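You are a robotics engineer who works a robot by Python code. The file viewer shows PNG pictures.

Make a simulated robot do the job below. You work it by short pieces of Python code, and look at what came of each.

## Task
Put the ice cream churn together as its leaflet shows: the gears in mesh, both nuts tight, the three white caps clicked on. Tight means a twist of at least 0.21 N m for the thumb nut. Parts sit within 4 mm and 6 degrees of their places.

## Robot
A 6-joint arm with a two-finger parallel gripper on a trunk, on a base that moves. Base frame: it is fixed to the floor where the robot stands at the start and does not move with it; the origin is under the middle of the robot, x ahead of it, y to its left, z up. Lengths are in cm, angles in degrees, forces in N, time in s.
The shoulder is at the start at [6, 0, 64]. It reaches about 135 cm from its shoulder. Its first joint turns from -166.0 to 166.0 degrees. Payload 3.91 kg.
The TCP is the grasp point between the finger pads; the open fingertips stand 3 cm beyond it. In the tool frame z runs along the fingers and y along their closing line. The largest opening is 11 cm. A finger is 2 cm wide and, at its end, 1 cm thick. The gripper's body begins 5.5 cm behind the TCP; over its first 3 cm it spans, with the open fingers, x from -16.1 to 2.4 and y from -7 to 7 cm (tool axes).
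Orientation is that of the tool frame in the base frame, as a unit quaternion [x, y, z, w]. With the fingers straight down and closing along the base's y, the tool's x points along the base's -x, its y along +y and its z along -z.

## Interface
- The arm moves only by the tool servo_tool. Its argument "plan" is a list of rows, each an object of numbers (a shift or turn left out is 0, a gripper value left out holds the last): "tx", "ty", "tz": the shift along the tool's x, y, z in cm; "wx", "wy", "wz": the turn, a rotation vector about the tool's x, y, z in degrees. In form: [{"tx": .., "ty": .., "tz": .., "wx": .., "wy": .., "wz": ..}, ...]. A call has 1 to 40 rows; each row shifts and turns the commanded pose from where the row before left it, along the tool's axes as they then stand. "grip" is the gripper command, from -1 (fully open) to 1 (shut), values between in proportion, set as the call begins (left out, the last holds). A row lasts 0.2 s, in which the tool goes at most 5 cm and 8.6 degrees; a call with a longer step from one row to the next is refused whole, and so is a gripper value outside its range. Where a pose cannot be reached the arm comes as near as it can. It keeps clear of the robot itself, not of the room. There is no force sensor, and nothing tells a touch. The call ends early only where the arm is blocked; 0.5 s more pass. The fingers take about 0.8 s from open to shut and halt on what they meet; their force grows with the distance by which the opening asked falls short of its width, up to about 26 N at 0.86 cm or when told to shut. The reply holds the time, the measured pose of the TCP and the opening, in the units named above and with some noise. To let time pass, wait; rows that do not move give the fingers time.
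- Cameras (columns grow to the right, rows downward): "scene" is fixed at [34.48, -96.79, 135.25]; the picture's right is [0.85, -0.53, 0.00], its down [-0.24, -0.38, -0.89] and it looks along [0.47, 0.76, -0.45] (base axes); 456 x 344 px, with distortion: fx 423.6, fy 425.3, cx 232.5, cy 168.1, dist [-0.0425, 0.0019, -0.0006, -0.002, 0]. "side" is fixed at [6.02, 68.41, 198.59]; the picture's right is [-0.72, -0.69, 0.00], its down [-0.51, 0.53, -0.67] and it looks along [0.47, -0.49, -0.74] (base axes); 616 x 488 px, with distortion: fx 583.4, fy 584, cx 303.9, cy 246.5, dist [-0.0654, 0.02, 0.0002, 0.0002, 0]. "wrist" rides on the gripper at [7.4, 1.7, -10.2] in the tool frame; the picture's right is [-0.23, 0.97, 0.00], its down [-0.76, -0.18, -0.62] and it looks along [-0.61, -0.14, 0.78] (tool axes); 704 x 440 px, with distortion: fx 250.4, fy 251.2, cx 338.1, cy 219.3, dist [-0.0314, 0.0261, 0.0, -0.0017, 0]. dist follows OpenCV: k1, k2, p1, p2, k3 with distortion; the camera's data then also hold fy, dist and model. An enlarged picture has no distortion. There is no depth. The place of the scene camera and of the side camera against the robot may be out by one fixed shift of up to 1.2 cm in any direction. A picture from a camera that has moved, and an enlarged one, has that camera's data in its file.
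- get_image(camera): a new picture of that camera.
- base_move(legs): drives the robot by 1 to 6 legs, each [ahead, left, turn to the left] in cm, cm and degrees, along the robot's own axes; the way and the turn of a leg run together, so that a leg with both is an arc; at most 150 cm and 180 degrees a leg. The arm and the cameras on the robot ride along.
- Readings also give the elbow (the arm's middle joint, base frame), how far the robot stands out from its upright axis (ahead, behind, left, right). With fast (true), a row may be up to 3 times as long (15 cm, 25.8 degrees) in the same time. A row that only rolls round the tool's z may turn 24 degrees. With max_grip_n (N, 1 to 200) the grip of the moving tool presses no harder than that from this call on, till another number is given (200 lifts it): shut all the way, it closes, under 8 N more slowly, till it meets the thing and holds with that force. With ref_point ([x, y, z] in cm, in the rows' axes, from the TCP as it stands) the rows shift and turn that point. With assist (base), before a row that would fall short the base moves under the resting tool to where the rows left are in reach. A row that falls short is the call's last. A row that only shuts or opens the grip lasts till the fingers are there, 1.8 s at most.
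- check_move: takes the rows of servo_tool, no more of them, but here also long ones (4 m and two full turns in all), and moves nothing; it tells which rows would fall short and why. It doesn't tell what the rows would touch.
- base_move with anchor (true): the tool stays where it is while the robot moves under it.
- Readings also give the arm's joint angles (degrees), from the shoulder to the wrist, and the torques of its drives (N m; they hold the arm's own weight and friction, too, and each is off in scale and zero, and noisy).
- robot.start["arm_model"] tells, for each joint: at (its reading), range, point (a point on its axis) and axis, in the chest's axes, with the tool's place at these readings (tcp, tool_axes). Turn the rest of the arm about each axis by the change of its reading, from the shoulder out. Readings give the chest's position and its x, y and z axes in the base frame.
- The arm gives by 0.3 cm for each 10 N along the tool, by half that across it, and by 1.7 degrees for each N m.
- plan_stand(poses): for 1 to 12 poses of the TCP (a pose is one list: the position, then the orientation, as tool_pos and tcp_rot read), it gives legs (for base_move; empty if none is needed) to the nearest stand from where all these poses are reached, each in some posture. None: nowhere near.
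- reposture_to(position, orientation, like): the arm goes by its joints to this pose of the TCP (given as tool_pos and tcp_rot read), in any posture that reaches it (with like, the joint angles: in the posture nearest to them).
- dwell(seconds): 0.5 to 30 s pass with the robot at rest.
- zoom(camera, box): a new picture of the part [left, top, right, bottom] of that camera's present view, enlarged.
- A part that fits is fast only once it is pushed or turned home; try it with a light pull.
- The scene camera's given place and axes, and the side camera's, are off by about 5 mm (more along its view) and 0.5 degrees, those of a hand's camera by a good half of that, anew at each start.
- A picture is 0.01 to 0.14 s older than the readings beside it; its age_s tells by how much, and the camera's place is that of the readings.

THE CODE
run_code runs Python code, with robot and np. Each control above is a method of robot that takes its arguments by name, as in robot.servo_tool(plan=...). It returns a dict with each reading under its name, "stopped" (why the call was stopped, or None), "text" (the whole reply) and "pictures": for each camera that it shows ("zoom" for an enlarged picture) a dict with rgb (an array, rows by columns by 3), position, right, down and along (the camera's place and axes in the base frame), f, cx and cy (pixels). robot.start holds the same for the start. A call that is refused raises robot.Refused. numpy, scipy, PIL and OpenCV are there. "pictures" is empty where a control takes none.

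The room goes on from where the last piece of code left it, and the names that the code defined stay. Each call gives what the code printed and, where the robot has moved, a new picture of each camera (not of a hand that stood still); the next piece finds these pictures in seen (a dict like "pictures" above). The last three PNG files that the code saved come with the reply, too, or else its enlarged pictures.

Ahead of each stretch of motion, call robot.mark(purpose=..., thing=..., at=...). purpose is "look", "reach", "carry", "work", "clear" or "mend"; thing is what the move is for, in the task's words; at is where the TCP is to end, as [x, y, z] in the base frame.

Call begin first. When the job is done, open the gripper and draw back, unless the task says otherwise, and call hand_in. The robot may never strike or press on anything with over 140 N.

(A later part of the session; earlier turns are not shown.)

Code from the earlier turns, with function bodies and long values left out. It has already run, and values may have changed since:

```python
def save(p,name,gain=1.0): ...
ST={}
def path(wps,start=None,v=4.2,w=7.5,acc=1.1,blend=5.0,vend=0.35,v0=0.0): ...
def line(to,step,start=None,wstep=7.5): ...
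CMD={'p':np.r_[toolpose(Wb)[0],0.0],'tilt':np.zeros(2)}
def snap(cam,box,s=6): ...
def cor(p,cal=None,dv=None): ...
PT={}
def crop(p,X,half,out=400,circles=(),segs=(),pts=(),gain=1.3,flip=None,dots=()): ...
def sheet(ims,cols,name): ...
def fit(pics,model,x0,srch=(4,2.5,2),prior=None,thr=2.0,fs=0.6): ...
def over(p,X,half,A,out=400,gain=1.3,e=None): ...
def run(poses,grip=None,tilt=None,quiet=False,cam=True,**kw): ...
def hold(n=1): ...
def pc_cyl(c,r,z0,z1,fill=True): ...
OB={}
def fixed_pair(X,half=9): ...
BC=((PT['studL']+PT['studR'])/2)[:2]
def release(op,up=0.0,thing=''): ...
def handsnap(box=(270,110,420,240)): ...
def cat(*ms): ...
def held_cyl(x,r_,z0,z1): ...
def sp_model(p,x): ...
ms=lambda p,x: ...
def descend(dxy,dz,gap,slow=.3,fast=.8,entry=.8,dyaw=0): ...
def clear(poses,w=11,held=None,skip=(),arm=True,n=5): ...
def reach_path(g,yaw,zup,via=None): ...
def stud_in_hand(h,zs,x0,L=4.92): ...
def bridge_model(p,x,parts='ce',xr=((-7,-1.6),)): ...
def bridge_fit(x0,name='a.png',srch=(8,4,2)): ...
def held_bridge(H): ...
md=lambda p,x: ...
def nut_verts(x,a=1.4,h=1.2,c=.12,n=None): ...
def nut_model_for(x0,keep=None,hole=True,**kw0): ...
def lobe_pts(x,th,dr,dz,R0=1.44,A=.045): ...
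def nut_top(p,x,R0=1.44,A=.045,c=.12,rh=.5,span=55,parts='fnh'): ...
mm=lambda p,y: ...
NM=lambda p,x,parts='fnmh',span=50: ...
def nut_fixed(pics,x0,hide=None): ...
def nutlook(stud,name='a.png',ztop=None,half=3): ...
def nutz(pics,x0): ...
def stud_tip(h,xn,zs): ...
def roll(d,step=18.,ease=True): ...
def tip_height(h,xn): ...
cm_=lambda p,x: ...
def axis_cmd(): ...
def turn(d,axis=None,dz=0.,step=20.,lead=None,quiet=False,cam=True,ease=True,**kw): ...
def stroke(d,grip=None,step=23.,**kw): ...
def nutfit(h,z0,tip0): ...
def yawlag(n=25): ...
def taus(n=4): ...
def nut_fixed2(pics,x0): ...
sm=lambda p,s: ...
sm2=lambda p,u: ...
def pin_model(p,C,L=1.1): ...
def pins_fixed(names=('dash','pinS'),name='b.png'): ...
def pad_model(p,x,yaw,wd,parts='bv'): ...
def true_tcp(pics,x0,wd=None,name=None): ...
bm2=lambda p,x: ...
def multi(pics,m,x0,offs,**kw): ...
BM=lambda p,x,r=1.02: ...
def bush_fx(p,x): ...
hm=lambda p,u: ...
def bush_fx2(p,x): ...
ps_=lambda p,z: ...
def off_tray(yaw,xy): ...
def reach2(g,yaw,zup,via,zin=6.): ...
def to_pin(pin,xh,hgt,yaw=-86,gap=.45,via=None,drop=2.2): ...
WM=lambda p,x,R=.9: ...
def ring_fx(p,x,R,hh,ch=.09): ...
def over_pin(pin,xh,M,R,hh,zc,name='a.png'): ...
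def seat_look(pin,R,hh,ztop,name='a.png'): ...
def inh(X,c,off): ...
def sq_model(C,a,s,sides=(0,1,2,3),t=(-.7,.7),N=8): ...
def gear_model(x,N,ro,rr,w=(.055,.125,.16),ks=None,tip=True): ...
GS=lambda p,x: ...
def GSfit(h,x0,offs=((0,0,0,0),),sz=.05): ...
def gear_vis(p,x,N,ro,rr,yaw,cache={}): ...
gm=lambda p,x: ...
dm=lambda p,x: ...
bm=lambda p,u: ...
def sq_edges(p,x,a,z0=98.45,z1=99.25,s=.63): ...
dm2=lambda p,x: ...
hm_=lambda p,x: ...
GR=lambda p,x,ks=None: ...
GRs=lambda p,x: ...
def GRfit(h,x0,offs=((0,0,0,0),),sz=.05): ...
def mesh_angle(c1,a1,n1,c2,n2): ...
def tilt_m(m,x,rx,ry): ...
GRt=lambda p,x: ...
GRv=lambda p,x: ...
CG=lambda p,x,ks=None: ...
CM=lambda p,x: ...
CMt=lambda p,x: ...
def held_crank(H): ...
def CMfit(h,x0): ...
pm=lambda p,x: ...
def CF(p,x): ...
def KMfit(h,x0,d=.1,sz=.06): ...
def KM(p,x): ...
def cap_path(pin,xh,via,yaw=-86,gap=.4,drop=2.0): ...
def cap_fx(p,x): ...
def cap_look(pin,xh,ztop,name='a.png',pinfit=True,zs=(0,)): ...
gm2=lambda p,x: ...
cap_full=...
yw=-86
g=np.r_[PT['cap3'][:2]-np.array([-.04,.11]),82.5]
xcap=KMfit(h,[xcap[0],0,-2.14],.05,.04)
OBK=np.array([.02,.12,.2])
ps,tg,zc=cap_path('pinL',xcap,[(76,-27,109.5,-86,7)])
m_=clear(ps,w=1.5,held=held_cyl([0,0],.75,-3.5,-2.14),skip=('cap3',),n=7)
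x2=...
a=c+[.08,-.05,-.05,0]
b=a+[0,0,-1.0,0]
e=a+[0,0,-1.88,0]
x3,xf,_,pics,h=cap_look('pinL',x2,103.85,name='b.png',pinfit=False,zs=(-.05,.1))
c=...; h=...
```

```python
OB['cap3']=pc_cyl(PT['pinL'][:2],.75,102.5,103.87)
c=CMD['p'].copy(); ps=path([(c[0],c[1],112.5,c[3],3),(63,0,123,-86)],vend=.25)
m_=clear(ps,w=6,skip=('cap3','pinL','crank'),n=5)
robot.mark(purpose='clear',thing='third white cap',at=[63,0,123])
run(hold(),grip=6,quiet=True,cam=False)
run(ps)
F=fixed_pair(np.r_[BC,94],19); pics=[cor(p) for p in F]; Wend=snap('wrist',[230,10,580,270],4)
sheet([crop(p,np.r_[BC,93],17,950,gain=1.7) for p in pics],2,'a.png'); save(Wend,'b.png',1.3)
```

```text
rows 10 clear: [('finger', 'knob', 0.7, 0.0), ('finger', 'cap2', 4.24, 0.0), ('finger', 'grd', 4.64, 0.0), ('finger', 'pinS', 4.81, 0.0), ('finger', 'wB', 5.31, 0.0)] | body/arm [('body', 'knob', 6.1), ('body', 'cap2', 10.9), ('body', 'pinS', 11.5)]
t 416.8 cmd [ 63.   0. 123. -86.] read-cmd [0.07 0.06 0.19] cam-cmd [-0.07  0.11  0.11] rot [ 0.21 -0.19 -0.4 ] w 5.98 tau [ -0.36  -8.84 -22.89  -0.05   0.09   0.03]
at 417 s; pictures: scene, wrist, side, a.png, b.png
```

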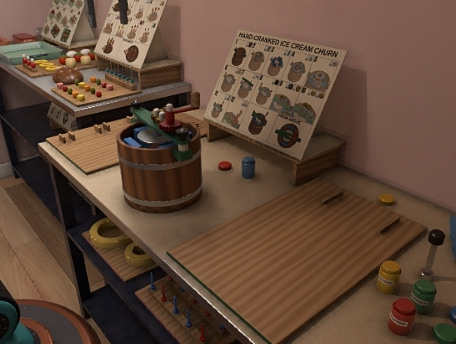

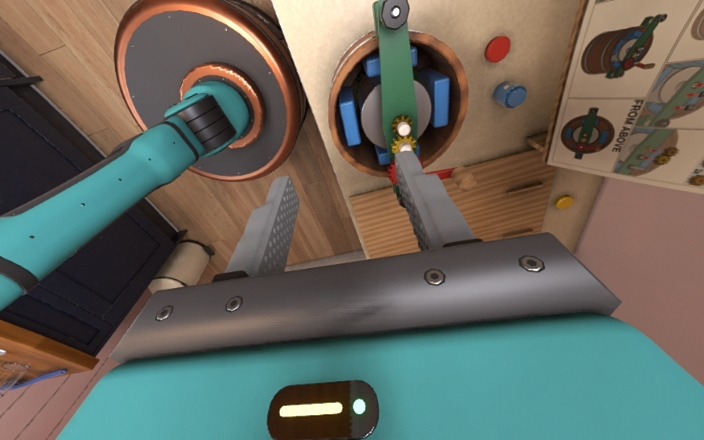

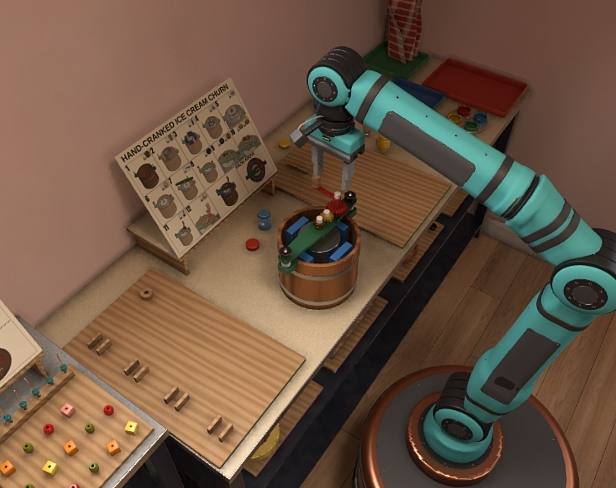

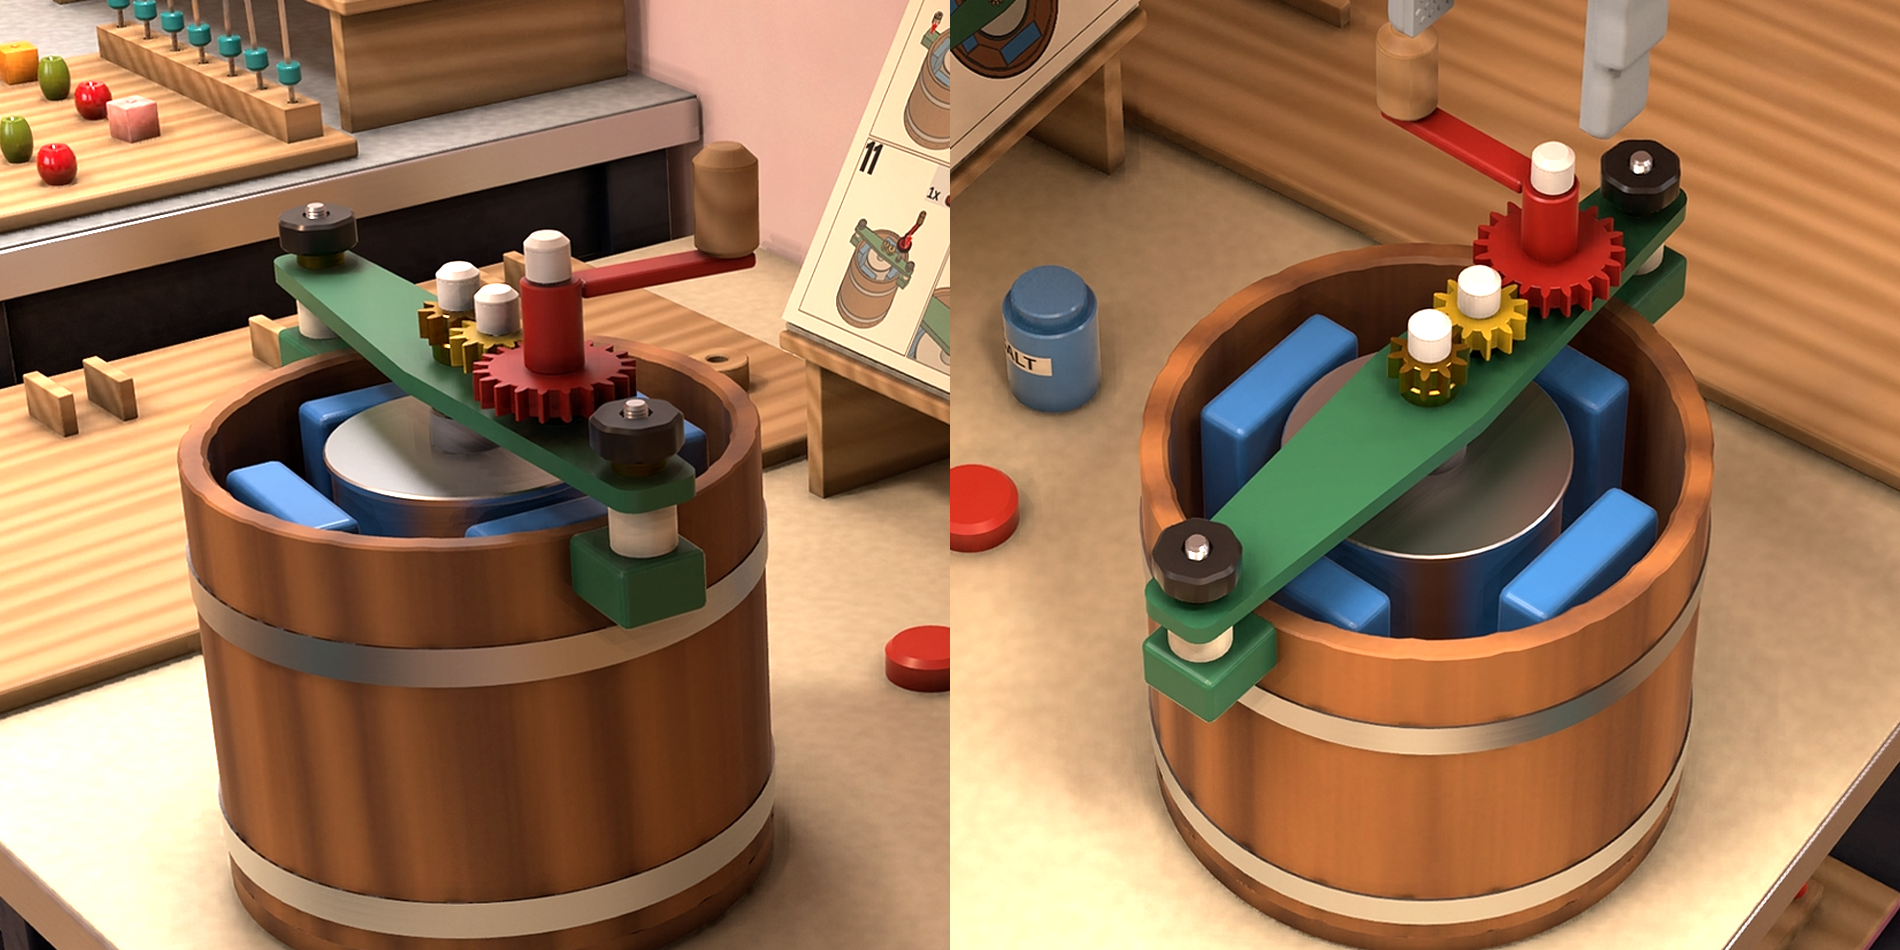

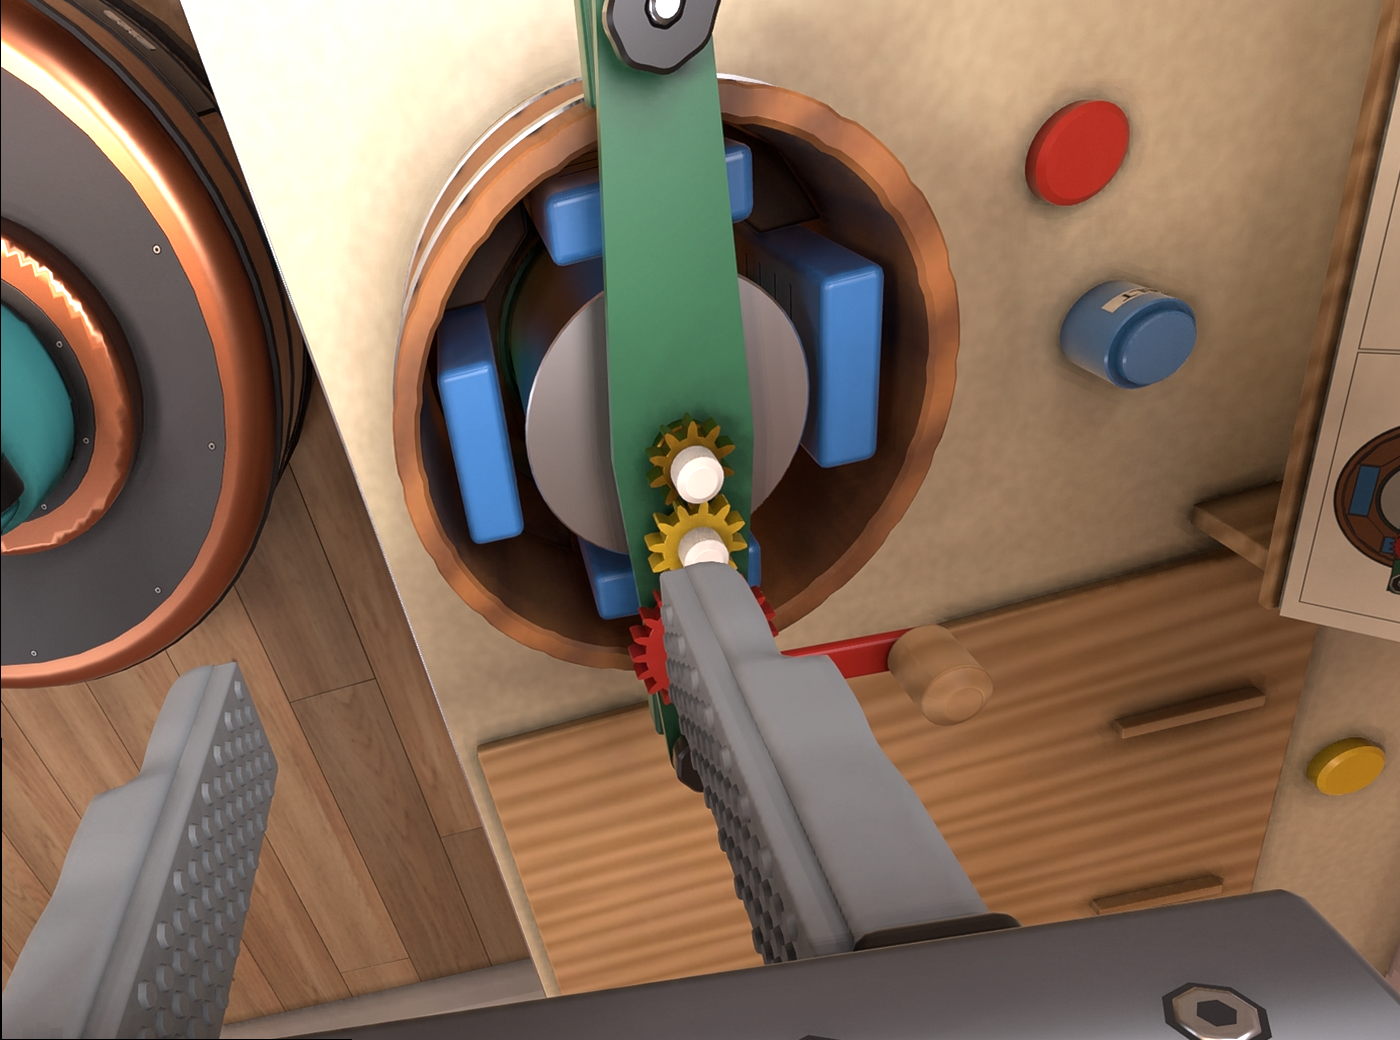

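```python
from PIL import Image
for cam in ["scene","side","wrist"]:
    r = robot.get_image(camera=cam)
    Image.fromarray(np.asarray(r["pictures"][cam]["rgb"]).astype(np.uint8)).save(f"final_{cam}.png")
print(r["text"][:1500])
```

```text
taken
at 417 s; pictures: final_scene.png, final_side.png, final_wrist.png
```

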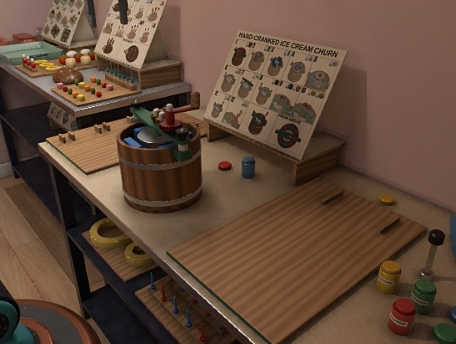

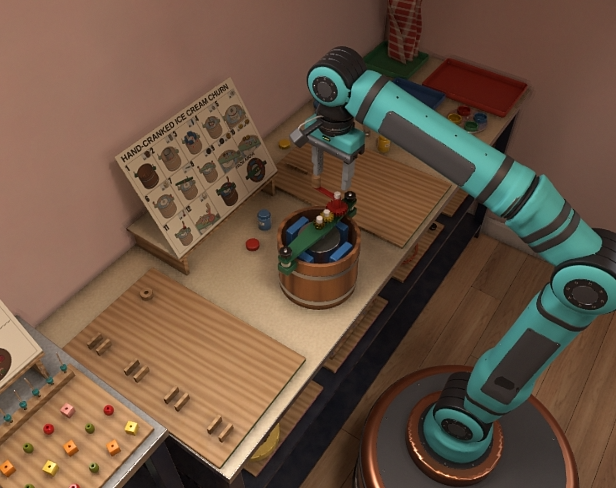

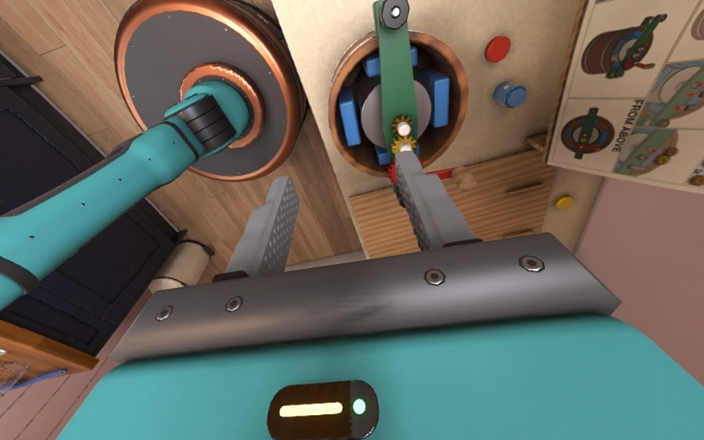

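```python
r = robot.zoom(camera="side", box=[110,265,190,325])
Image.fromarray(np.asarray(r["pictures"]["zoom"]["rgb"]).astype(np.uint8)).save("z_ring.png")
r = robot.zoom(camera="side", box=[260,175,380,285])
Image.fromarray(np.asarray(r["pictures"]["zoom"]["rgb"]).astype(np.uint8)).save("z_churn.png")
r = robot.zoom(camera="scene", box=[200,25,355,170])
Image.fromarray(np.asarray(r["pictures"]["zoom"]["rgb"]).astype(np.uint8)).save("z_leaf.png")
```

```text
at 417 s; pictures: z_ring.png, z_churn.png, z_leaf.png
```

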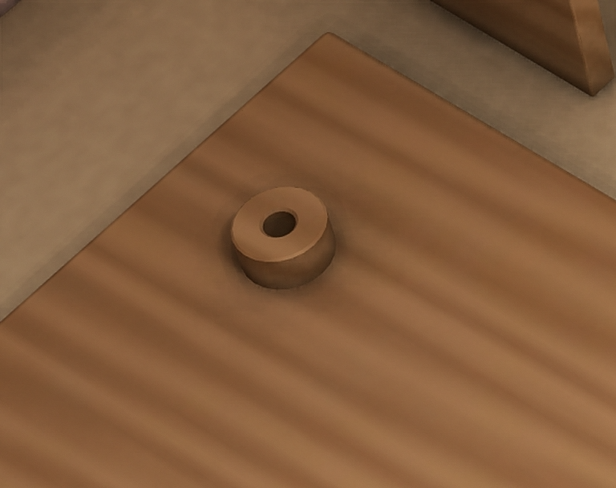

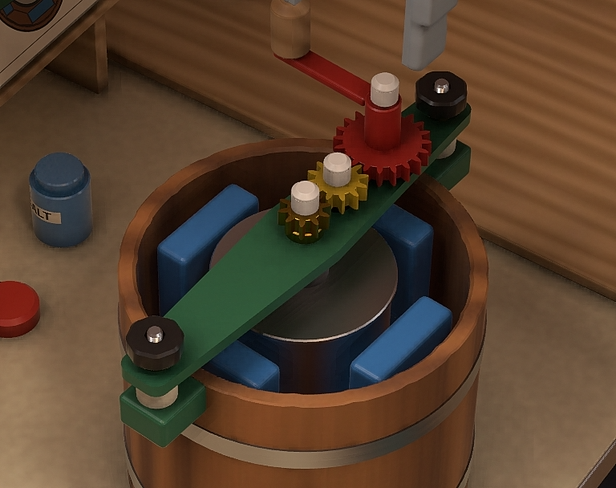

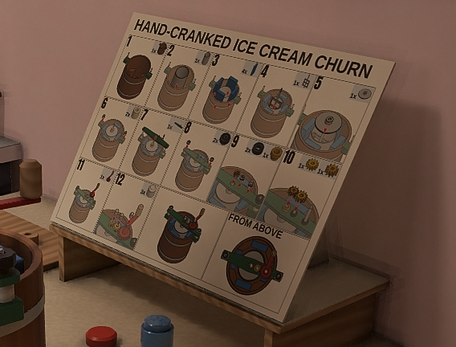

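Request:
hand_in()

```text
Handed in.
```

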